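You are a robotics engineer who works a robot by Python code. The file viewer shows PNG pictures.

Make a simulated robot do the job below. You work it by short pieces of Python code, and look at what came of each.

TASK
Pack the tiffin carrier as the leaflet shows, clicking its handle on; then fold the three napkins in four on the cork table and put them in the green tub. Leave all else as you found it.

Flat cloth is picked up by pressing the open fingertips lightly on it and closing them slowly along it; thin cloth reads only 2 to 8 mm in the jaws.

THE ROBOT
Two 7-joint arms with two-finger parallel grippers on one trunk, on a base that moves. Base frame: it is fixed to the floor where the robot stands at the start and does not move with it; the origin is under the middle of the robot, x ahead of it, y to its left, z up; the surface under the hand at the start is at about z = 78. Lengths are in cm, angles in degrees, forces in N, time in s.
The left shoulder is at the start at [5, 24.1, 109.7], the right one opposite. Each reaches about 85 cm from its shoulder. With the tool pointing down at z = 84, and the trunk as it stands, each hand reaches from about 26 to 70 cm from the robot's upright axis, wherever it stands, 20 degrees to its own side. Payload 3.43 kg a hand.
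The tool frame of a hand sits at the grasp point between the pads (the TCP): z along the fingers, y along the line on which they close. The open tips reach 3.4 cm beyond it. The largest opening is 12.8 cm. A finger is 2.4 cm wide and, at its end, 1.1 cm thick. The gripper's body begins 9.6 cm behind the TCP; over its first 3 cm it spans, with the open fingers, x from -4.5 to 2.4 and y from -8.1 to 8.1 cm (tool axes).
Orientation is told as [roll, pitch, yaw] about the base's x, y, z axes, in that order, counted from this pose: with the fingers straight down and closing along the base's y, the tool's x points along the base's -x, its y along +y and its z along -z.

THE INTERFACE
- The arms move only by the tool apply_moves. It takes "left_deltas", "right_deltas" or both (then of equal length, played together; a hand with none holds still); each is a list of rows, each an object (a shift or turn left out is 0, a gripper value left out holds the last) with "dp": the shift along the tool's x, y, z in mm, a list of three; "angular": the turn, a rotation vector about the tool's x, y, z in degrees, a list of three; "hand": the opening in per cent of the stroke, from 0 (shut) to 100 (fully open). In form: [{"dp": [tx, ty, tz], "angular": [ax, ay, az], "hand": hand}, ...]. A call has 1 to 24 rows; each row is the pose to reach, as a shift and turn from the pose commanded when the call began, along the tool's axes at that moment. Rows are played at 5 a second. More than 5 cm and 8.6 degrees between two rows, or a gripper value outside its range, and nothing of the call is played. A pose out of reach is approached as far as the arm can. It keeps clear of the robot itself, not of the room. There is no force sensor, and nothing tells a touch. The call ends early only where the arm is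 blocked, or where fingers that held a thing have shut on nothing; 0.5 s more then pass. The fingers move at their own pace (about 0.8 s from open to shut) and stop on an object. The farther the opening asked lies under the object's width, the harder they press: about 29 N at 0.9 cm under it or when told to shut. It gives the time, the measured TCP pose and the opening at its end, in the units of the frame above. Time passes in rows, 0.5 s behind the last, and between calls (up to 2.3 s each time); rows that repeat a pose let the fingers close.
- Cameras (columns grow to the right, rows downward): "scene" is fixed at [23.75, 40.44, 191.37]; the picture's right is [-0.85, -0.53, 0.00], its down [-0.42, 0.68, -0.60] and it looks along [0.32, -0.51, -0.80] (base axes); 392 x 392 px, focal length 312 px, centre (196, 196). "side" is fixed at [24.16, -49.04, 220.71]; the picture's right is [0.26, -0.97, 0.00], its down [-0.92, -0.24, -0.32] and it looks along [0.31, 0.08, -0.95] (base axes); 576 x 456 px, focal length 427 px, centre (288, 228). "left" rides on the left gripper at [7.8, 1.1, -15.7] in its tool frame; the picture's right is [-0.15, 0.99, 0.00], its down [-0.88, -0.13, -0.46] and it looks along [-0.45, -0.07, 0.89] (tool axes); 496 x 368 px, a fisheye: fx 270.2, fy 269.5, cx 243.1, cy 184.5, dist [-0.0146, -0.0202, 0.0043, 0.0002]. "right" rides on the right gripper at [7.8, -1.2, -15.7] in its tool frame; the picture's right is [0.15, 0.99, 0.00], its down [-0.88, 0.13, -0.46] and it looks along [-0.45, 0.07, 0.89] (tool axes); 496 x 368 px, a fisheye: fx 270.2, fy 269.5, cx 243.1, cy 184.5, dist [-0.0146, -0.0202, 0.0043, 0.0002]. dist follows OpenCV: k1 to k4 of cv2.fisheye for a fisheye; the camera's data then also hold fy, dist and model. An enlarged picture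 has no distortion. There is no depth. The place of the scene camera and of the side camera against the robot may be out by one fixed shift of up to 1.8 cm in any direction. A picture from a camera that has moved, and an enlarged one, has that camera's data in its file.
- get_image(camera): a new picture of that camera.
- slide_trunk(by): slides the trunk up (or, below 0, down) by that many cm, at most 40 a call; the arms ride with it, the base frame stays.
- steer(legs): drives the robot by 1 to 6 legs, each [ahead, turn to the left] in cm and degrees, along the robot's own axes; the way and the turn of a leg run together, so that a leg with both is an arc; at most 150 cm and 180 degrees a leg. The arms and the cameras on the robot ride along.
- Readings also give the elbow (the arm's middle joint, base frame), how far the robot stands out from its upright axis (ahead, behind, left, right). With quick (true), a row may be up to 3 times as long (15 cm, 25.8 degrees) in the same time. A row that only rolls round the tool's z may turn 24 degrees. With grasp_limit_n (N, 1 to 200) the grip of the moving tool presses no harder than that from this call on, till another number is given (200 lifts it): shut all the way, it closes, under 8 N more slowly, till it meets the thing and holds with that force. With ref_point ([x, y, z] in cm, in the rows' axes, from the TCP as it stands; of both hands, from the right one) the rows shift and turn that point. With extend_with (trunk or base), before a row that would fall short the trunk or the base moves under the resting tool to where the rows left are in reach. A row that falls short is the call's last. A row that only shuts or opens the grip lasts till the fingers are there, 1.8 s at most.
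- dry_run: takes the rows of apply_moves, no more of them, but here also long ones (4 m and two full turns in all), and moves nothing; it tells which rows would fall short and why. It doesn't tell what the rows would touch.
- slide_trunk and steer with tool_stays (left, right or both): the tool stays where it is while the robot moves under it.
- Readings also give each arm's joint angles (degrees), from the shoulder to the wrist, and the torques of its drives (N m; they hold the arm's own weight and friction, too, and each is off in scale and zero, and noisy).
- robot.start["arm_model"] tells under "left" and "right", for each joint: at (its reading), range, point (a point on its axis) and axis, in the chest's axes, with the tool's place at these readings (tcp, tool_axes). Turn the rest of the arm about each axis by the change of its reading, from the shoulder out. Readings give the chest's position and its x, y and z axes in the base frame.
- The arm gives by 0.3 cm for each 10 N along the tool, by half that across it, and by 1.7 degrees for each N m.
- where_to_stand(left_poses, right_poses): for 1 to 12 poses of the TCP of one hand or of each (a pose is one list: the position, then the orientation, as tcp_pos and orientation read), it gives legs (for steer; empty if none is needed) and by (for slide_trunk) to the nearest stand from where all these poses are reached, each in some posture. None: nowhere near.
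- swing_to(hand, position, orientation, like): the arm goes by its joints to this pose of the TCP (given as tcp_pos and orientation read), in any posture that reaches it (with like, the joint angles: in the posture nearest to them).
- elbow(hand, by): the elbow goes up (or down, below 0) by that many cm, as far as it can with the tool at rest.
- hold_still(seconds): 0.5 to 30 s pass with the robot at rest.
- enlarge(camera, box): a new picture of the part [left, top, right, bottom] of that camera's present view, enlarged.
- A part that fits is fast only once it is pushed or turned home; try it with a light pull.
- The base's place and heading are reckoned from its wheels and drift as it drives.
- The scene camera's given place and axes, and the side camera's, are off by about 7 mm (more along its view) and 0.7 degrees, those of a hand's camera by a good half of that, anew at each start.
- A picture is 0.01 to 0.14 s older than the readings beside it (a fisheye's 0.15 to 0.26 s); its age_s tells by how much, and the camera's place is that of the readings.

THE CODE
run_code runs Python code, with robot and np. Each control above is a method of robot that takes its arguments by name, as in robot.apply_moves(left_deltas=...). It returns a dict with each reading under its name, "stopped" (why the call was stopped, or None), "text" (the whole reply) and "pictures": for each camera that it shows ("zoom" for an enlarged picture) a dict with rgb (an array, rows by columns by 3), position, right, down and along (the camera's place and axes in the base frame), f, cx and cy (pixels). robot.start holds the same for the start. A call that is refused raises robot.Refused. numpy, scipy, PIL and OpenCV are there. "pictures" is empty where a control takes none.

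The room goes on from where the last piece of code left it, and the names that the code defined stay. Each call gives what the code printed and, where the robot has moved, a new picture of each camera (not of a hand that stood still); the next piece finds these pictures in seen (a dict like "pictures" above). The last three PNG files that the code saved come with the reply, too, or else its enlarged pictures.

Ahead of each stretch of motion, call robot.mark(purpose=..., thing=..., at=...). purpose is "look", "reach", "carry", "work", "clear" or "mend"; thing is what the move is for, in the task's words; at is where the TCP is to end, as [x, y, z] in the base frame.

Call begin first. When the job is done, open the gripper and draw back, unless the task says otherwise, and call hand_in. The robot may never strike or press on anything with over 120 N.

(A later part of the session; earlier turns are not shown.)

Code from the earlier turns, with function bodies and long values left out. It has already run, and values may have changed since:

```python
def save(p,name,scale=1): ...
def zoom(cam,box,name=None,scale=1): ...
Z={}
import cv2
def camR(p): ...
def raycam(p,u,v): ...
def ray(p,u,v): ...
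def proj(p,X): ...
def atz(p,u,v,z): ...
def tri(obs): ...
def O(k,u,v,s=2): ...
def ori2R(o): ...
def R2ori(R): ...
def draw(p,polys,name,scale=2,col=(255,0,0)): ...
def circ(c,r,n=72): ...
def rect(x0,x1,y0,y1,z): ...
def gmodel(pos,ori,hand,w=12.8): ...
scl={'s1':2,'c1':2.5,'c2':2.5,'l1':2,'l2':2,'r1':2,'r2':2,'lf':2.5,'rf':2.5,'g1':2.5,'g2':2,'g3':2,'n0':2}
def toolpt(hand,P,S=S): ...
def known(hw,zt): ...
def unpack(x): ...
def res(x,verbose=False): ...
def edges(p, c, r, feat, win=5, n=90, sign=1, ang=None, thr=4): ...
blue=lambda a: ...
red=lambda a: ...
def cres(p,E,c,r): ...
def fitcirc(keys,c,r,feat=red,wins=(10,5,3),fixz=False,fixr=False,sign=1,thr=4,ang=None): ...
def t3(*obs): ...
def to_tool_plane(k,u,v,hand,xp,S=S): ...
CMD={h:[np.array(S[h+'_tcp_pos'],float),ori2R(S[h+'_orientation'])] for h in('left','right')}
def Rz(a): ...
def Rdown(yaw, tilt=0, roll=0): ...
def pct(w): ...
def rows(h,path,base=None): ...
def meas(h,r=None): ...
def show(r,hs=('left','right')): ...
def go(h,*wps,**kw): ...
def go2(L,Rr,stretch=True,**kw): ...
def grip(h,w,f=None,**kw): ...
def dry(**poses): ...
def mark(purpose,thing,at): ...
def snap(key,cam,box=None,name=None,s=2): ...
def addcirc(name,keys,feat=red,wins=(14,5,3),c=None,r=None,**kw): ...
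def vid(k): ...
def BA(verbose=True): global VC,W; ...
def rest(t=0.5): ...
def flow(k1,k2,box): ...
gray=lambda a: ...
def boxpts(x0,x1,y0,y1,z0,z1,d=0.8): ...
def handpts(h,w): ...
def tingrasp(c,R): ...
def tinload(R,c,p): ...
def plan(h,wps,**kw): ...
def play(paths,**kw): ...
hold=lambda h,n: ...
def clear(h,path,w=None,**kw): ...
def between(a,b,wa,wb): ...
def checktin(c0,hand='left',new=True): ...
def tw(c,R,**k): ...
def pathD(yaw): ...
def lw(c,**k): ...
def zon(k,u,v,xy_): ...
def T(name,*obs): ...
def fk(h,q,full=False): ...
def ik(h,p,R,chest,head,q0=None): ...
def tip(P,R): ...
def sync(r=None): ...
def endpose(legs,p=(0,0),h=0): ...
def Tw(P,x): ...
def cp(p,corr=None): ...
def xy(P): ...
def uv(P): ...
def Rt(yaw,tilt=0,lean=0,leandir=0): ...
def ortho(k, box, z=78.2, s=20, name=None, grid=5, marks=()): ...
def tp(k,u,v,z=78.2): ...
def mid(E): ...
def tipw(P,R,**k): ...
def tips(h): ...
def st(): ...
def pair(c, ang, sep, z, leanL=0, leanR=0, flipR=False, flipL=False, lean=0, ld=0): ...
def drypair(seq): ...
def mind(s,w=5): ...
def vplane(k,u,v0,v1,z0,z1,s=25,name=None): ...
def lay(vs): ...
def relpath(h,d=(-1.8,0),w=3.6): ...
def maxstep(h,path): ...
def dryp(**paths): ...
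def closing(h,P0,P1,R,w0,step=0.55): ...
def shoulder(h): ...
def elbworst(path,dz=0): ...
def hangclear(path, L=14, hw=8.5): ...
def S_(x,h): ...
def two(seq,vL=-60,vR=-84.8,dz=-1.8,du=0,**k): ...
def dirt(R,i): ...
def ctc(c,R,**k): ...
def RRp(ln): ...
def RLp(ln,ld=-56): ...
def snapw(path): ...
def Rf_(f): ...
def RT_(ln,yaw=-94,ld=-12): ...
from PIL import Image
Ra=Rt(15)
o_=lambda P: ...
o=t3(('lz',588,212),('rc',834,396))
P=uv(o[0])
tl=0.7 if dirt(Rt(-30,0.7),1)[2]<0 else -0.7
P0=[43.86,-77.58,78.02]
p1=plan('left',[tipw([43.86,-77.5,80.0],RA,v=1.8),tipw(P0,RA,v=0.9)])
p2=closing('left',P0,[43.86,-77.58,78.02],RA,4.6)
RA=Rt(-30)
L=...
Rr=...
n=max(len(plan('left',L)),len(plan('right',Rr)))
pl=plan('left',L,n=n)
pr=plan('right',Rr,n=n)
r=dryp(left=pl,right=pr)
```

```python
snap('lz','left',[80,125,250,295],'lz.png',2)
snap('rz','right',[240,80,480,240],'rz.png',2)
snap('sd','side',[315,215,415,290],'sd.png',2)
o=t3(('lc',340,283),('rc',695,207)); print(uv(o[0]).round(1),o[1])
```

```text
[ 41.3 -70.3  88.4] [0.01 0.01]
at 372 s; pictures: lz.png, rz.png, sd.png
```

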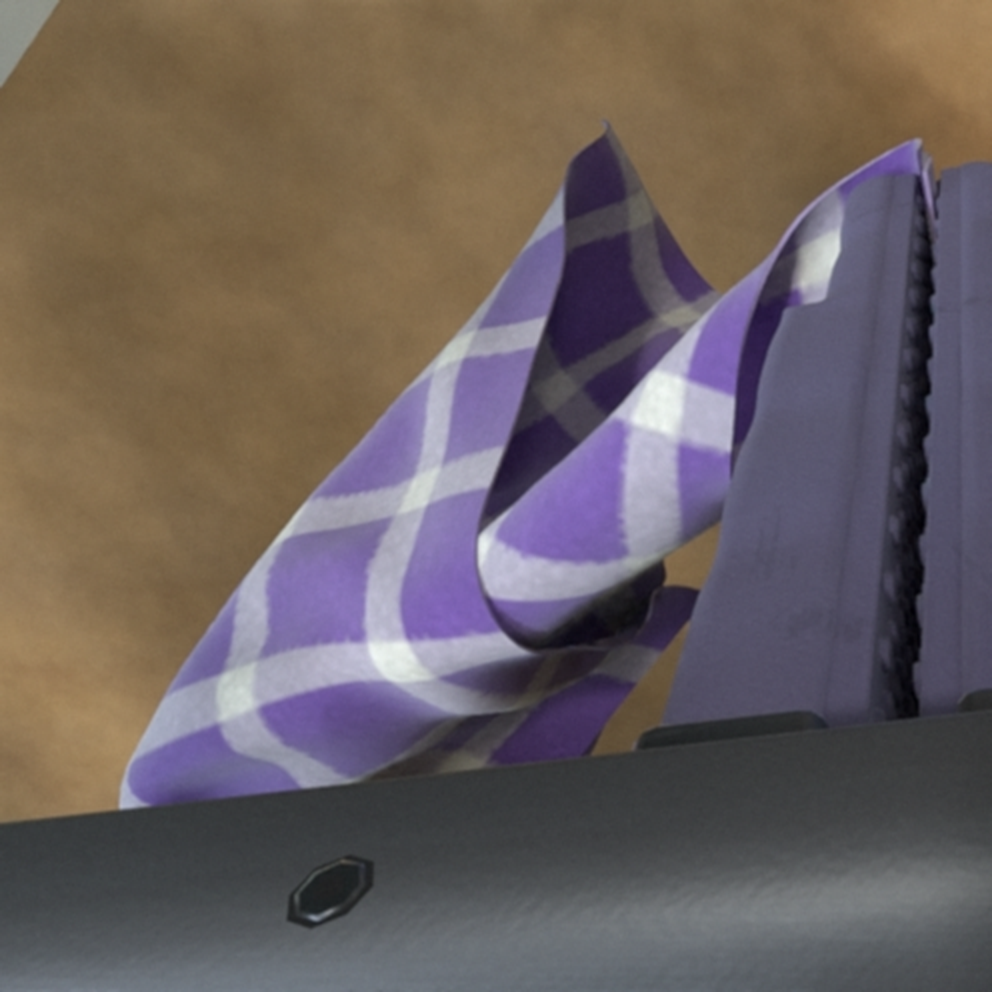

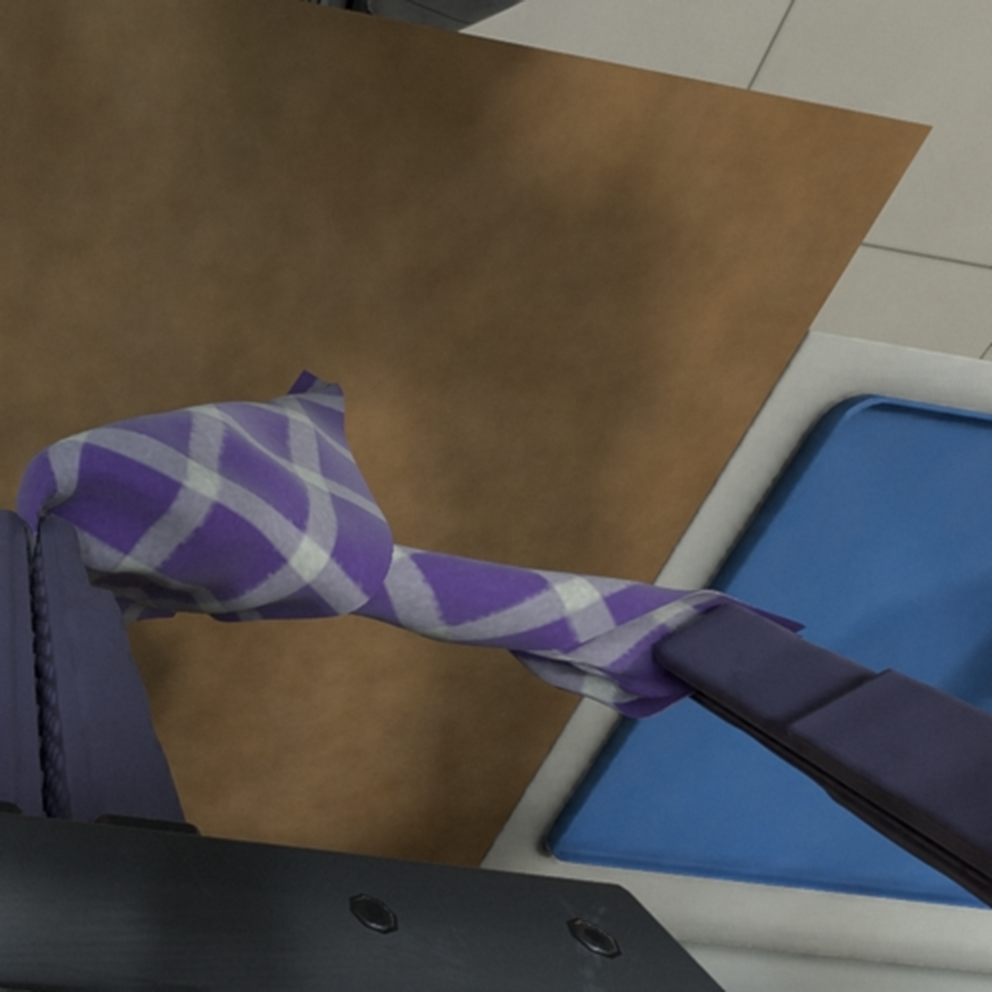

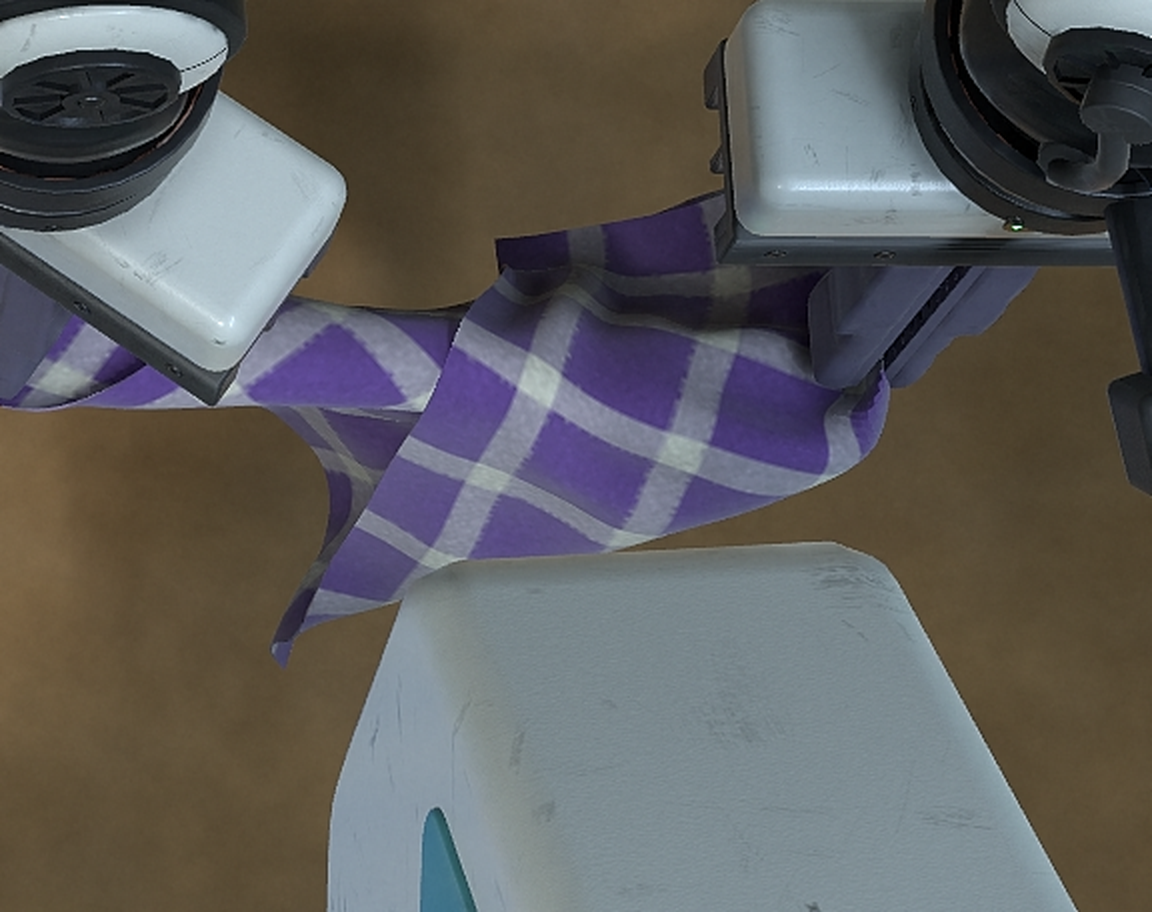

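```python
RL=Rt(-36)
L1=[tipw([45,-60,113],RL,v=3)]
R1=[tipw([45,-80,106],Rt(-8),v=3,w=0),]
n=max(len(plan('left',L1)),len(plan('right',R1))); pl1=plan('left',L1,n=n); pr1=plan('right',R1,n=n)
RW=Rt(-90,0,50,90)
s_r=S_(pr1[-1],'right'); s_l=S_(pl1[-1],'left')
pr2=[(s_r[0],s_r[1],pct(3.0))]*1+plan('right',[tipw([45,-80,106],Rt(-8),w=3.2,t=1),tipw([45,-83,107],Rt(-20,0,5,90),w=3.6,v=3),tipw([44,-82,102],Rt(-60,0,28,90),w=4),tipw([43,-79,96],RW,w=4.0)],start=(s_r[0],s_r[1],pct(3.0)))
pl2=[s_l]*3+plan('left',[tipw([43,-57,115.5],RL,v=1)],start=s_l)
pl=pl1+pl2; pr=pr1+pr2
print(len(pl),len(pr)); print([round(float(np.linalg.norm(a[0]-b[0])),1) for a,b in zip(pl1,pr1)])
r=dryp(left=pl,right=pr); clear('left',pl); clear('right',pr); between(pl,pr,.3,4); elbworst(pr); maxstep('right',pr)
for ln in (50,65,80):
    R=Rt(-90,0,ln,90); print(ln,end=' '); dry(right=[(tipw([43,-62,90],R)['p'],R)])
print(robot.start['arm_model']['right'])
```

```text
14 21
[21.3, 21.1, 21.0, 21.1, 21.2]
every row is in reach
left 14 {'shelf2': (9.3, 0), 'basket': (5.8, 0)}
right 21 {'shelf2': (6.3, 16), 'basket': (6.3, 12), 'tubF': (6.9, 16), 'tubL': (7.0, 16)}
hands [ 8.  7.  7.  7.  7.  7.  7.  8. 11. 13. 16. 18. 19. 19. 20. 21. 22. 23. 24. 26. 26.]
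reach/elbow worst v [(41, -110), (41, -109), (41, -109), (41, -108), (41, -108), (41, -108), (41, -108), (41, -109), (41, -111), (40, -112), (40, -114), (39, -115), (38, -116), (37, -117), (37, -118), (36, -119), (36, -119), (36, -120), (36, -120), (35, -120), (35, -121)]
right max step cm/deg/offaxis [1.7 7.7 4.6]
50 every row is in reach
65 every row is in reach
80 every row is in reach
{'at': [94.79, 29.13, -79.32, 68.61, -90.82, 103.58, -140.19], 'range': [[-66.0, 170.0], [-23.0, 147.0], [-147.0, 147.0], [2.0, 144.0], [-164.0, 164.0], [-115.0, 115.0], [-172.0, 172.0]], 'point': [[5.0, -17.67, 0.0], [5.0, -24.11, 0.0], [13.1, -28.64, 0.68], [32.91, -37.49, 2.71], [41.36, -33.05, 4.94], [56.6, -20.37, 9.75], [56.6, -20.36, 4.25]], 'axis': [[0.0, -1.0, 0.0], [0.0835, 0.0, -0.9965], [0.8705, -0.4868, 0.0729], [-0.1719, -0.1619, 0.9717], [0.7469, 0.6217, 0.2357], [-0.6398, 0.7686, 0.0002], [0.0006, 0.0007, -1.0]], 'slides': [False, False, False, False, False, False, False], 'tcp': [56.62, -20.35, -13.85], 'tool_axes': [[-1.0, 0.0007, -0.0006], [0.0007, 1.0, 0.0007], [0.0006, 0.0007, -1.0]]}
at 372 s; pictures: scene, side
```

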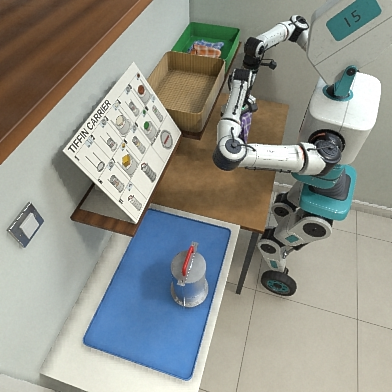

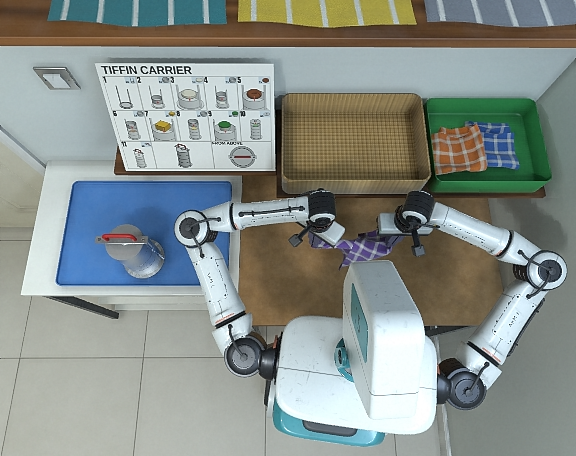

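```python
L1=[tipw([44.5,-58,113],RL,v=3)]
R1=[tipw([44.5,-78,106],Rt(-14),v=3,w=0),]
n=max(len(plan('left',L1)),len(plan('right',R1))); pl1=plan('left',L1,n=n); pr1=plan('right',R1,n=n)
s_r=S_(pr1[-1],'right'); s_l=S_(pl1[-1],'left')
pr2=[(s_r[0],s_r[1],pct(3.0))]*1+plan('right',[tipw([44.5,-78,106],Rt(-14),w=3.2,t=1),tipw([44.5,-80.5,107],Rt(-24,0,5,90),w=3.6,v=3),tipw([43.5,-79,102],Rt(-60,0,28,90),w=4),tipw([43,-74,96],RW,w=4.0)],start=(s_r[0],s_r[1],pct(3.0)))
pl2=[s_l]*3+plan('left',[tipw([43,-56,115.5],RL,v=0.8)],start=s_l)
pl=pl1+pl2; pr=pr1+pr2
r=dryp(left=pl,right=pr); clear('left',pl); clear('right',pr); between(pl,pr,.3,4); elbworst(pr); maxstep('right',pr)
assert 'every' in r['text']
mark('mend','purple napkin',pr[-1][0])
play({'left':pl,'right':pr}); st()
snap('lc','left',None,'lc.png',2)
snap('rc','right',None,'rc.png',2)
snap('sc','scene',[195,105,295,205],'sc.png',2);
```

```text
every row is in reach
left 15 {'shelf2': (9.0, 0), 'basket': (5.8, 0)}
right 21 {'shelf2': (6.6, 16), 'basket': (6.8, 13), 'tubF': (8.1, 17), 'tubL': (8.1, 17)}
hands [ 8.  7.  7.  7.  7.  7.  7.  7.  8. 11. 13. 15. 17. 17. 18. 19. 19. 20. 21. 22. 23.]
reach/elbow worst v [(40, -110), (41, -109), (41, -108), (41, -107), (41, -107), (42, -106), (42, -106), (42, -106), (41, -108), (40, -110), (40, -111), (39, -113), (38, -114), (37, -115), (36, -117), (36, -117), (35, -118), (35, -118), (35, -118), (35, -119), (35, -119)]
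right max step cm/deg/offaxis [1.7 7.9 4.7]
t 377.1 stopped: None chest [23.21, -63.47, 117.77]
left [55.1, -42.87, 118.87] [-0.1, 0.1, -21.2] w 0.23 err [-0.03 -0.01 -0.03] [-0.1  0.1 -0.1] 
   q [126.9, 41.3, -86.1, 108.0, 126.5, -106.8, 44.7] tq [9.7, -0.84, 5.8, -3.73, 0.0, -0.06, 0.07] elb [42.1, -17.6, 132.7]
right [60.44, -62.79, 98.21] [-0.2, 50.1, -75.5] w 3.91 err [ 0.03 -0.01  0.02] [ 0.1  0.1 -0.2] 
   q [87.2, 54.1, -95.3, 118.3, -59.0, 45.1, -49.7] tq [11.44, -0.77, 6.07, 1.14, 0.24, -0.62, 0.0] elb [53.9, -108.0, 116.6]
left tip [ 42.96 -56.   115.47] err [-0.03 -0.01 -0.03] w 0.23 elb [ 37. -28. 133.] q [ 127   41  -86  108  126 -107   45] tq [9.7, -0.84, 5.8, -3.73]
right tip [ 43.03 -74.02  96.03] err [ 0.03 -0.01  0.02] w 3.91 elb [  25. -119.  117.] q [ 87  54 -95 118 -59  45 -50] tq [11.44, -0.77, 6.07, 1.14]
t 377.1 chest [  6.87 -67.74 117.77]
at 378 s; pictures: scene, right, left, side, lc.png, rc.png, sc.png
```

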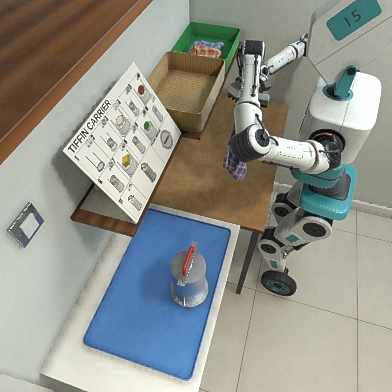

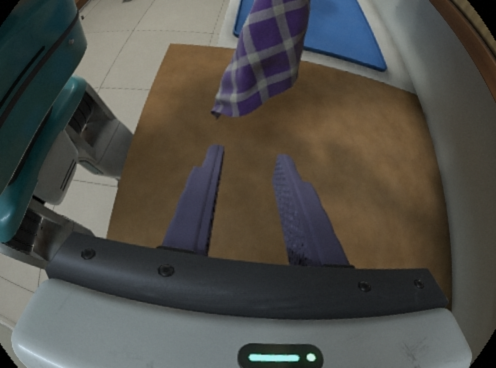

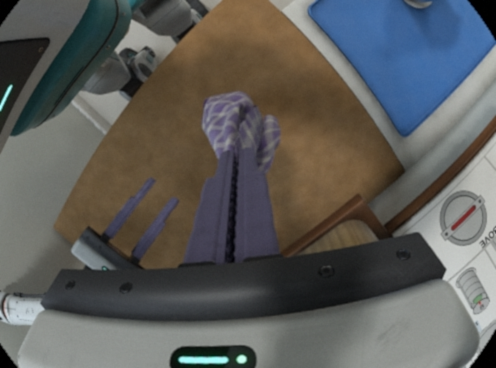

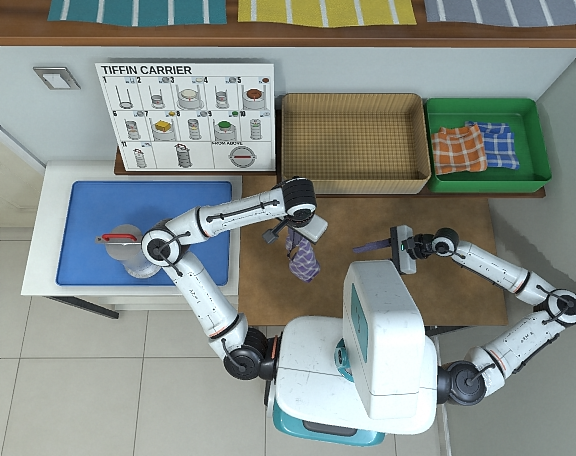

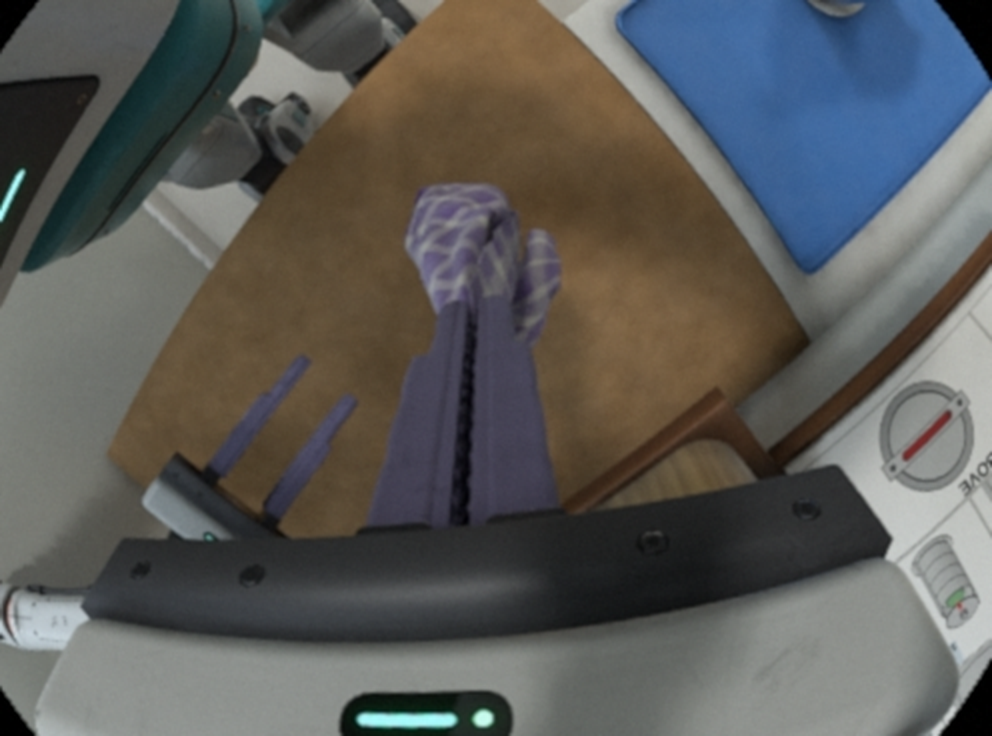

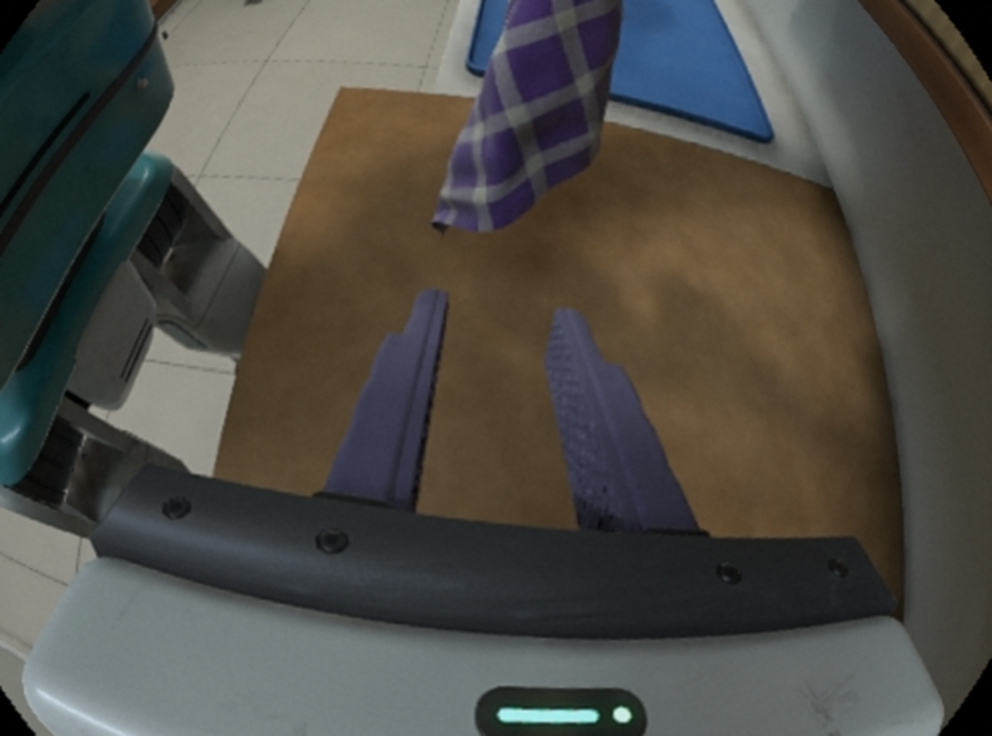

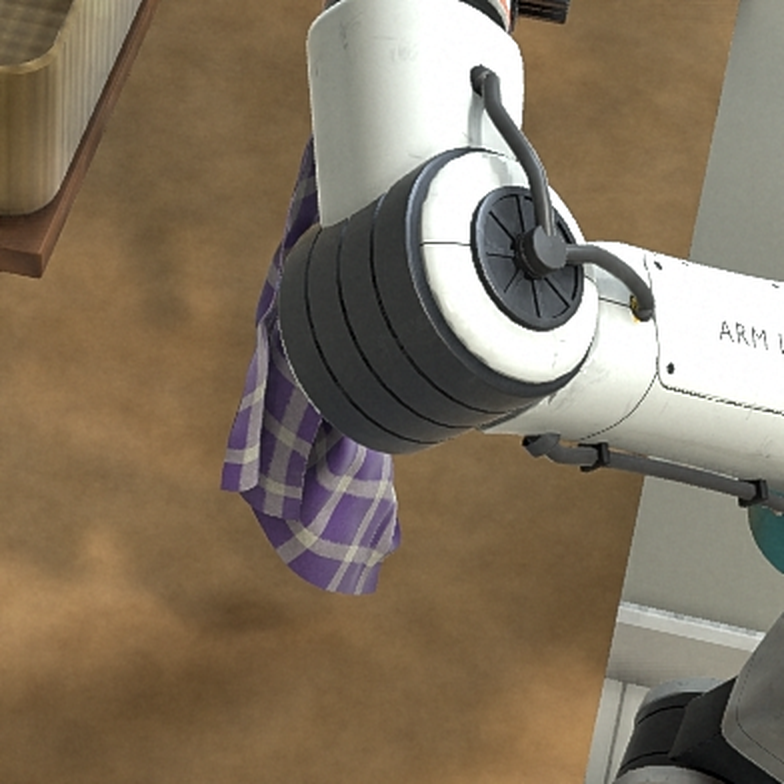

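```python
def grid4(keys,name,sz=700):
    ims=[cv2.resize(Z[k]['rgb'],(sz,int(sz*Z[k]['rgb'].shape[0]/Z[k]['rgb'].shape[1])),interpolation=cv2.INTER_CUBIC) for k in keys]
    for k in keys: scl[k]=sz/Z[k]['rgb'].shape[1]
    H=max(i.shape[0] for i in ims); can=np.zeros((H,sz*len(ims),3),np.uint8)
    for j,i in enumerate(ims): can[:i.shape[0],j*sz:(j+1)*sz]=i
    Image.fromarray(can).save(name)
rest(1.0)
snap('lz','left',[190,80,290,180]); snap('rz','right',[195,0,325,130]); snap('sd','side',[272,222,336,286]); snap('sz','scene',[214,140,258,184])
grid4(['lz','rz'],'a.png'); grid4(['sd','sz'],'b.png')
```

```text
at 382 s; pictures: scene, side, a.png, b.png
```

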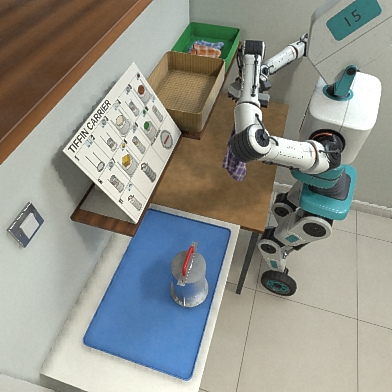

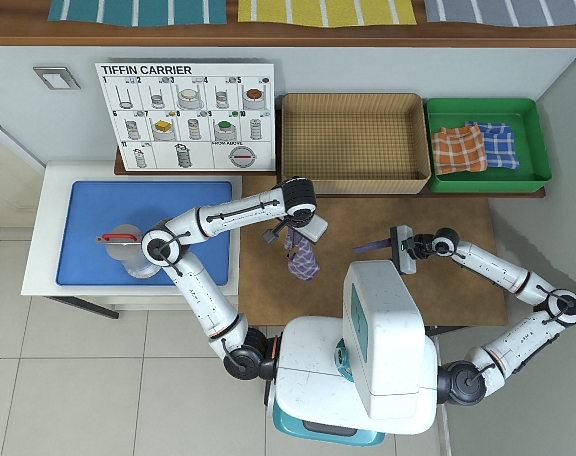

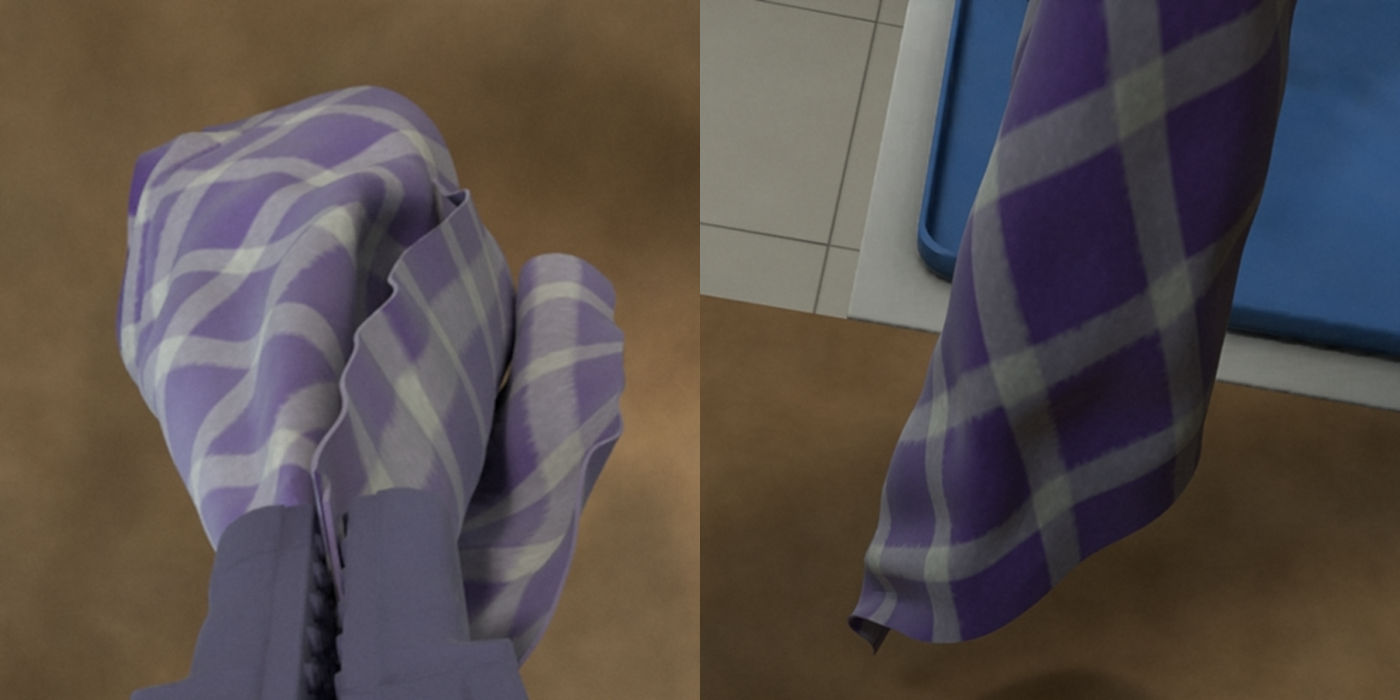

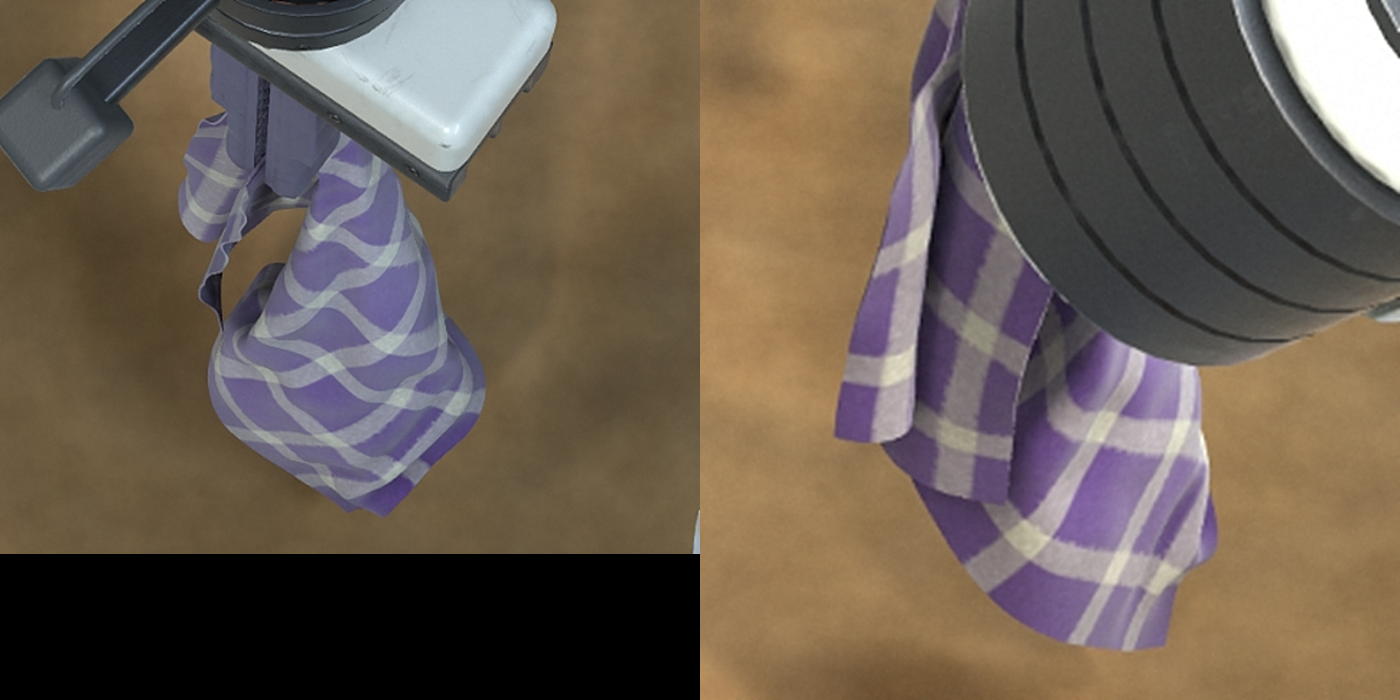

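```python
def T(*o):
    r=t3(*o); return uv(r[0]).round(1),np.round(r[1],2)
print('C',T(('sz',307,502),('lz',465,193)),T(('sz',307,502),('lz',440,195)),T(('sz',307,502),('sd',222,330)),T(('sz',307,502),('sd',202,295)))
for p in [(620,410),(622,340),(612,290),(620,435)]: print('B',p,T(('sz',135,437),('lz',)+p))
for p in [(183,160),(200,120),(180,205),(222,115)]: print('B sd',p,T(('sz',135,437),('sd',)+p))
print('Bfold',T(('sz',208,430),('lz',530,260)),T(('sz',208,430),('sd',212,240)))
print('D',T(('sz',465,645),('rz',175,655)),T(('sz',465,645),('sd',350,510)))
snap('lz2','left',[225,100,285,180],'lz2.png',2); snap('sd2','side',[282,226,308,258],'sd2.png',2)
```

```text
C (array([ 44. , -54. ,  91.8]), array([0.38, 0.38])) (array([ 43.9, -54.6,  91.2]), array([0.21, 0.21])) (array([ 43.8, -54.5,  91.3]), array([0.06, 0.06])) (array([ 44.2, -53.6,  92.4]), array([0.61, 0.61]))
B (620, 410) (array([ 49.5, -54.5,  92.7]), array([1.12, 1.12]))
B (622, 340) (array([ 48.7, -53.5,  93.5]), array([0.44, 0.44]))
B (612, 290) (array([ 48.1, -53. ,  93.9]), array([0.09, 0.09]))
B (620, 435) (array([ 49.8, -54.9,  92.5]), array([1.37, 1.37]))
B sd (183, 160) (array([ 48.7, -53. ,  94.2]), array([0.54, 0.54]))
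B sd (200, 120) (array([ 49.4, -53.4,  94. ]), array([1.28, 1.28]))
B sd (180, 205) (array([ 48. , -53. ,  93.8]), array([0.25, 0.25]))
B sd (222, 115) (array([ 49.7, -54.2,  93.3]), array([1.43, 1.43]))
Bfold (array([ 46.3, -53.9,  93.8]), array([0.12, 0.12])) (array([ 46.5, -54.1,  93.6]), array([0., 0.]))
D (array([ 39.4, -59.3,  81.3]), array([0.11, 0.11])) (array([ 39.4, -59.3,  81.3]), array([0.09, 0.09]))
at 382 s; pictures: lz2.png, sd2.png
```

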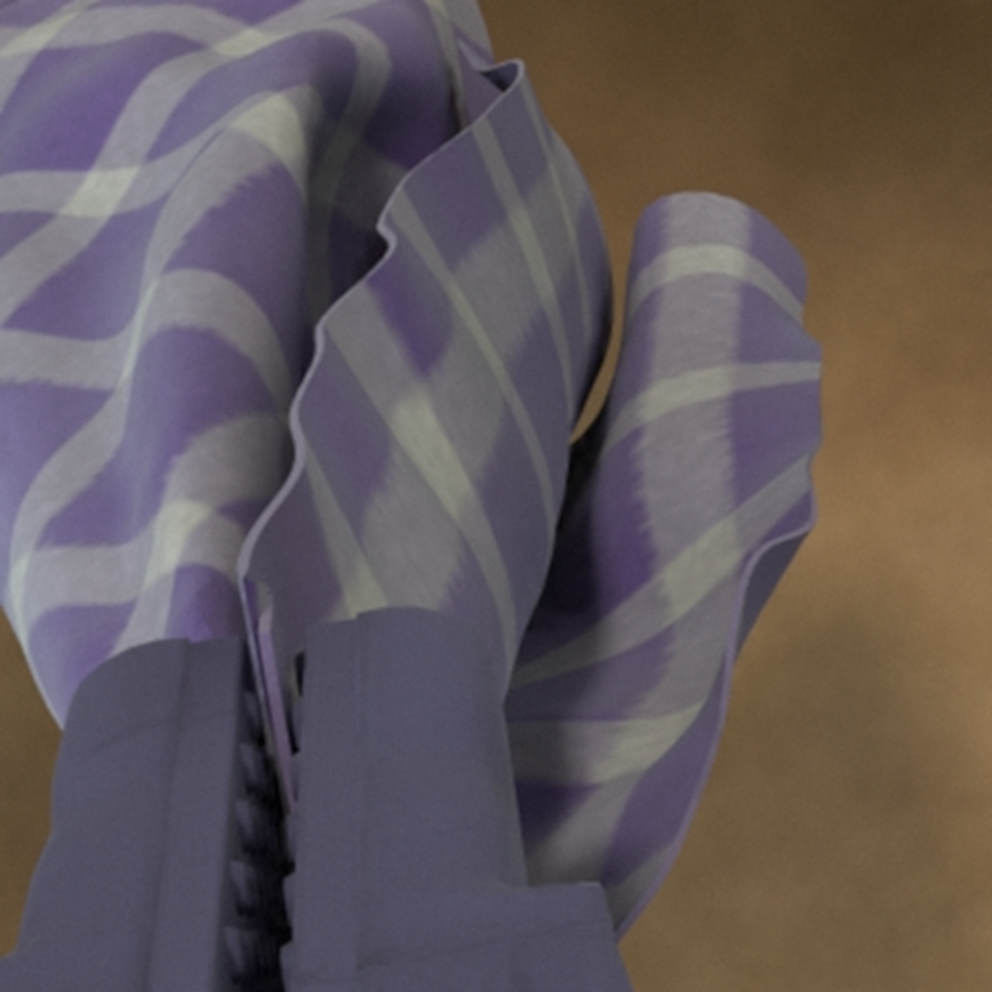

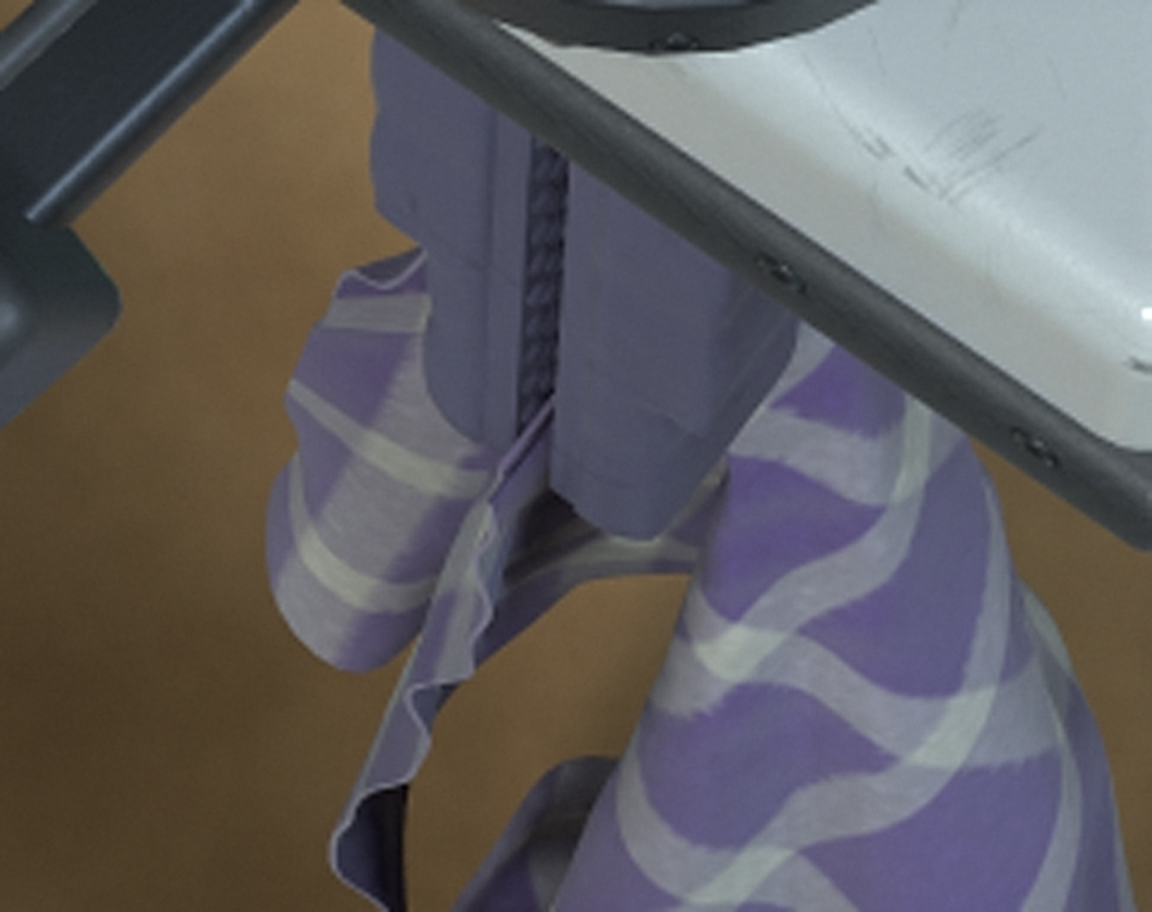

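```python
RL=Rt(-112); RW=Rt(-90,0,78,90)
L=[tipw([39.5,-56,115.5],RL,a=6)]; Rr=[tipw([43.5,-69,96],RW,a=4,w=3.0)]
n=max(len(plan('left',L)),len(plan('right',Rr))); pl=plan('left',L,n=n); pr=plan('right',Rr,n=n)
r=dryp(left=pl,right=pr); clear('left',pl); clear('right',pr); between(pl,pr,.3,4); elbworst(pr); maxstep('right',pr)
assert 'every' in r['text']
mark('mend','purple napkin',pr[-1][0])
play({'left':pl,'right':pr}); st()
snap('lc','left',None,'lc.png',2)
snap('rc','right',None,'rc.png',2)
snap('sd','side',[262,215,372,300],'sd.png',2);
```

```text
every row is in reach
left 15 {}
right 15 {'shelf2': (7.5, 4), 'basket': (7.9, 0), 'tubF': (9.0, 5), 'tubL': (9.3, 4)}
hands [23. 24. 24. 23. 23. 23. 23. 23. 23. 22. 22. 22. 22. 22. 21.]
reach/elbow worst v [(35, -119), (35, -119), (35, -119), (35, -119), (36, -119), (36, -119), (36, -119), (36, -119), (37, -119), (37, -118), (37, -118), (38, -118), (38, -118), (38, -118), (39, -118)]
right max step cm/deg/offaxis [0.3 2.1 2.1]
t 385.3 stopped: None chest [23.2, -63.48, 117.75]
left [51.73, -43.79, 118.85] [0.1, 0.1, -97.3] w 0.23 err [-0.01 -0.03 -0.05] [ 0.1 -0.1 -0.2] 
   q [126.5, 42.2, -81.3, 113.9, 129.6, -107.1, -24.6] tq [8.68, -0.85, 5.39, -4.03, -0.1, -0.02, 0.01] elb [41.8, -17.2, 132.4]
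right [59.77, -58.49, 96.72] [0.7, 78.3, -74.7] w 3.0 err [-0.02  0.02  0.01] [ 0.3 -0.1 -0.2] 
   q [56.1, 50.7, -78.8, 109.5, -34.5, 38.7, -87.5] tq [10.4, 1.39, 6.49, 2.97, 0.56, -0.16, -0.02] elb [51.7, -107.1, 106.3]
left tip [ 39.49 -56.03 115.45] err [-0.01 -0.03 -0.05] w 0.23 elb [ 37. -28. 132.] q [ 126   42  -81  114  130 -107  -25] tq [8.68, -0.85, 5.39, -4.03]
right tip [ 43.5  -68.97  96.03] err [-0.02  0.02  0.01] w 3.0 elb [  23. -117.  106.] q [ 56  51 -79 110 -34  39 -88] tq [10.4, 1.39, 6.49, 2.97]
t 385.3 chest [  6.86 -67.75 117.75]
at 386 s; pictures: scene, right, left, side, lc.png, rc.png, sd.png
```

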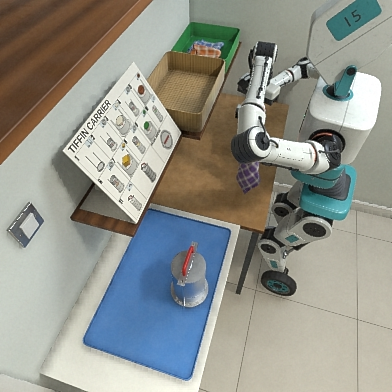

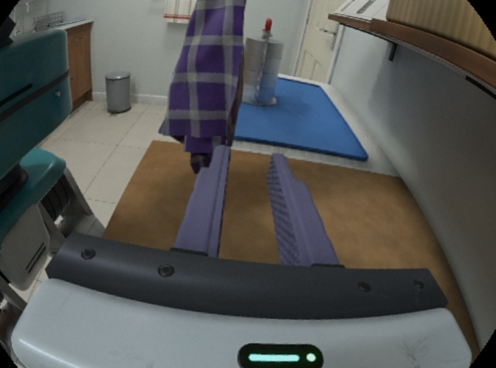

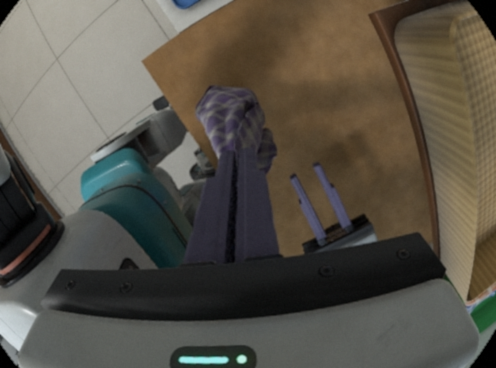

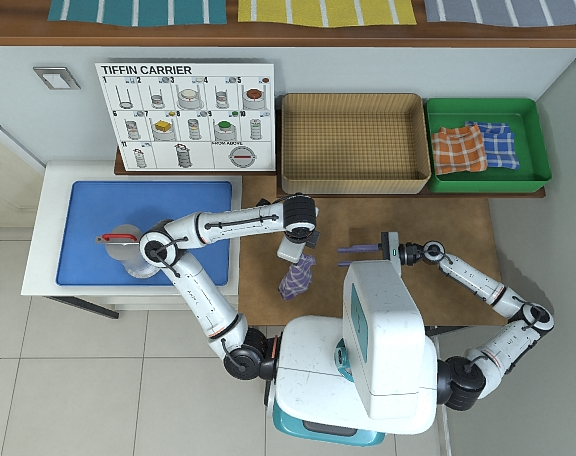

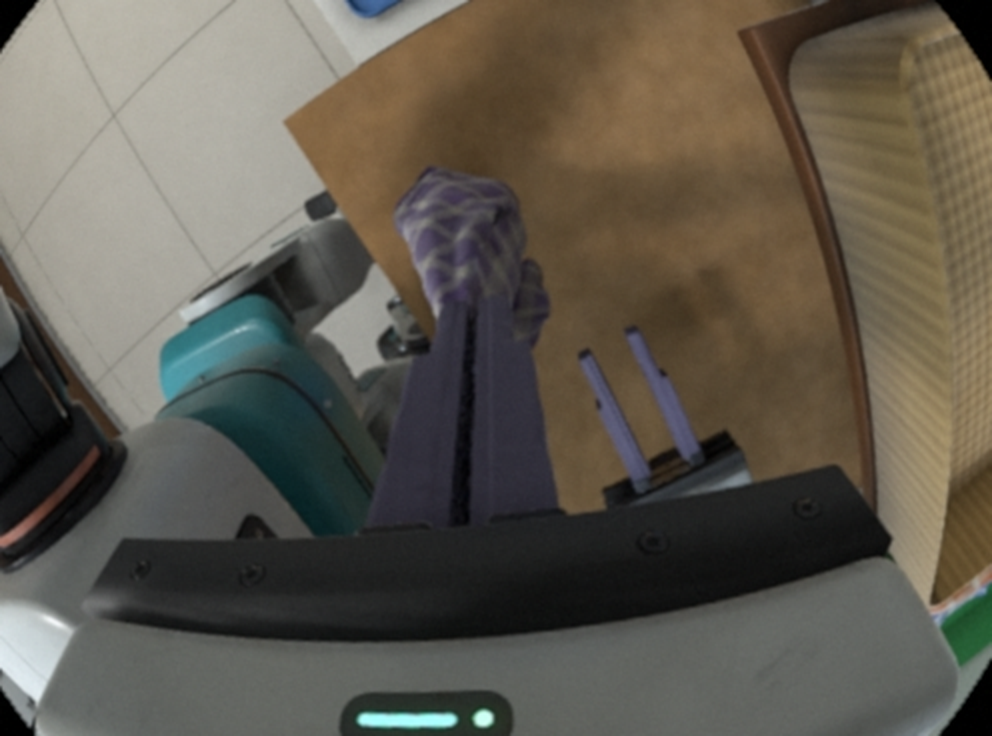

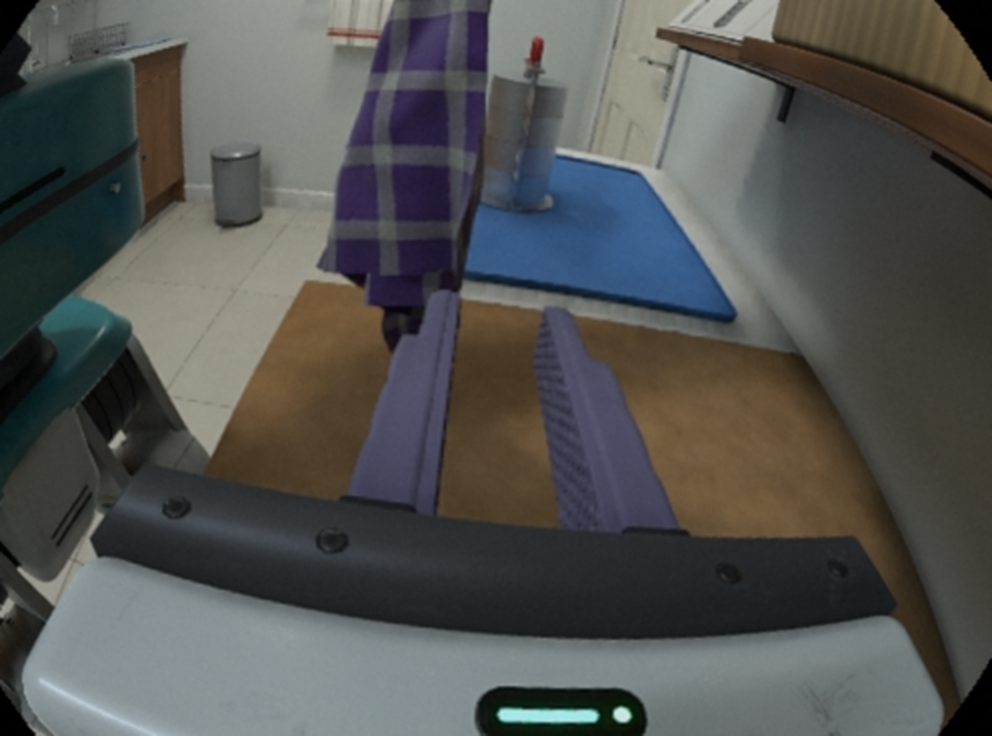

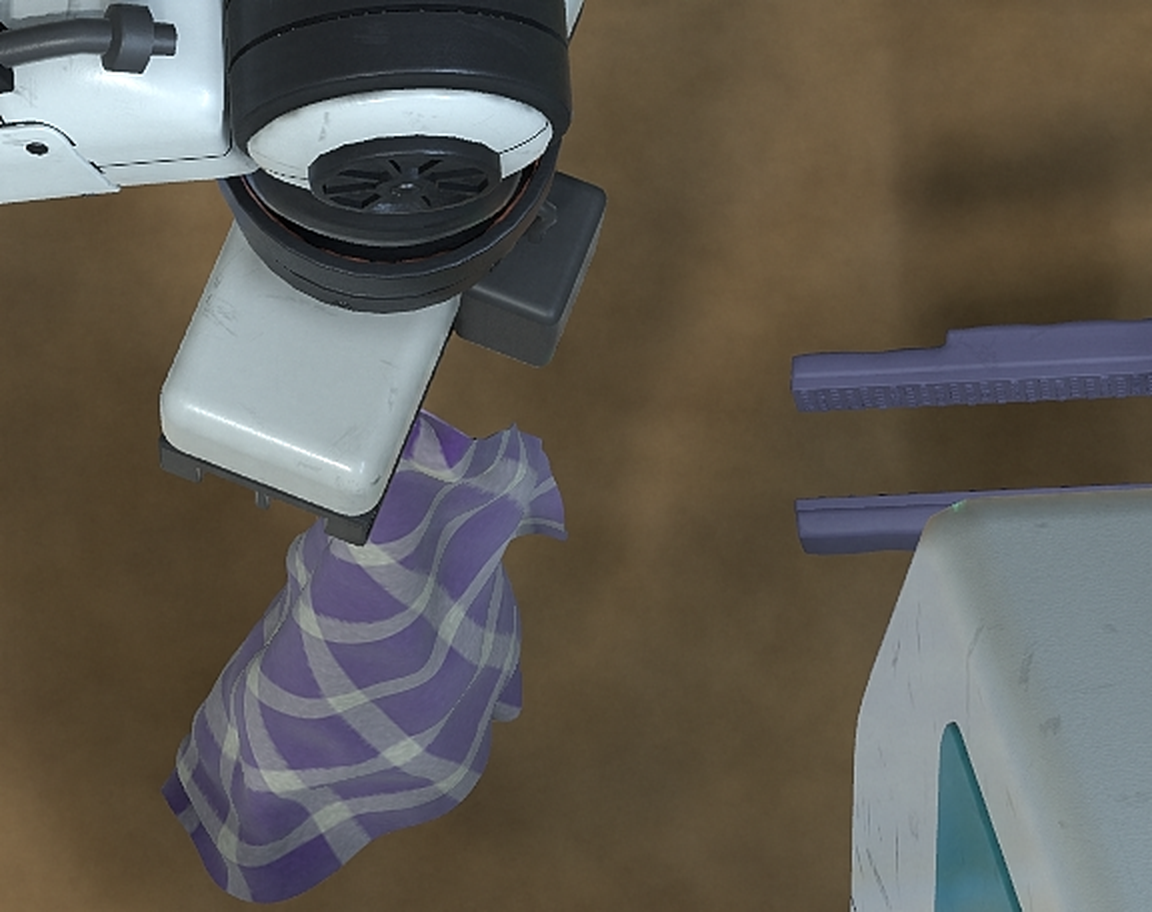

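```python
snap('lz','left',[190,75,295,180]); snap('rz','right',[120,0,300,180]); snap('sd','side',[272,243,328,303]); snap('sz','scene',[226,152,270,196])
grid4(['lz','rz'],'a.png'); grid4(['sd','sz'],'b.png')
```

```text
at 386 s; pictures: a.png, b.png
```

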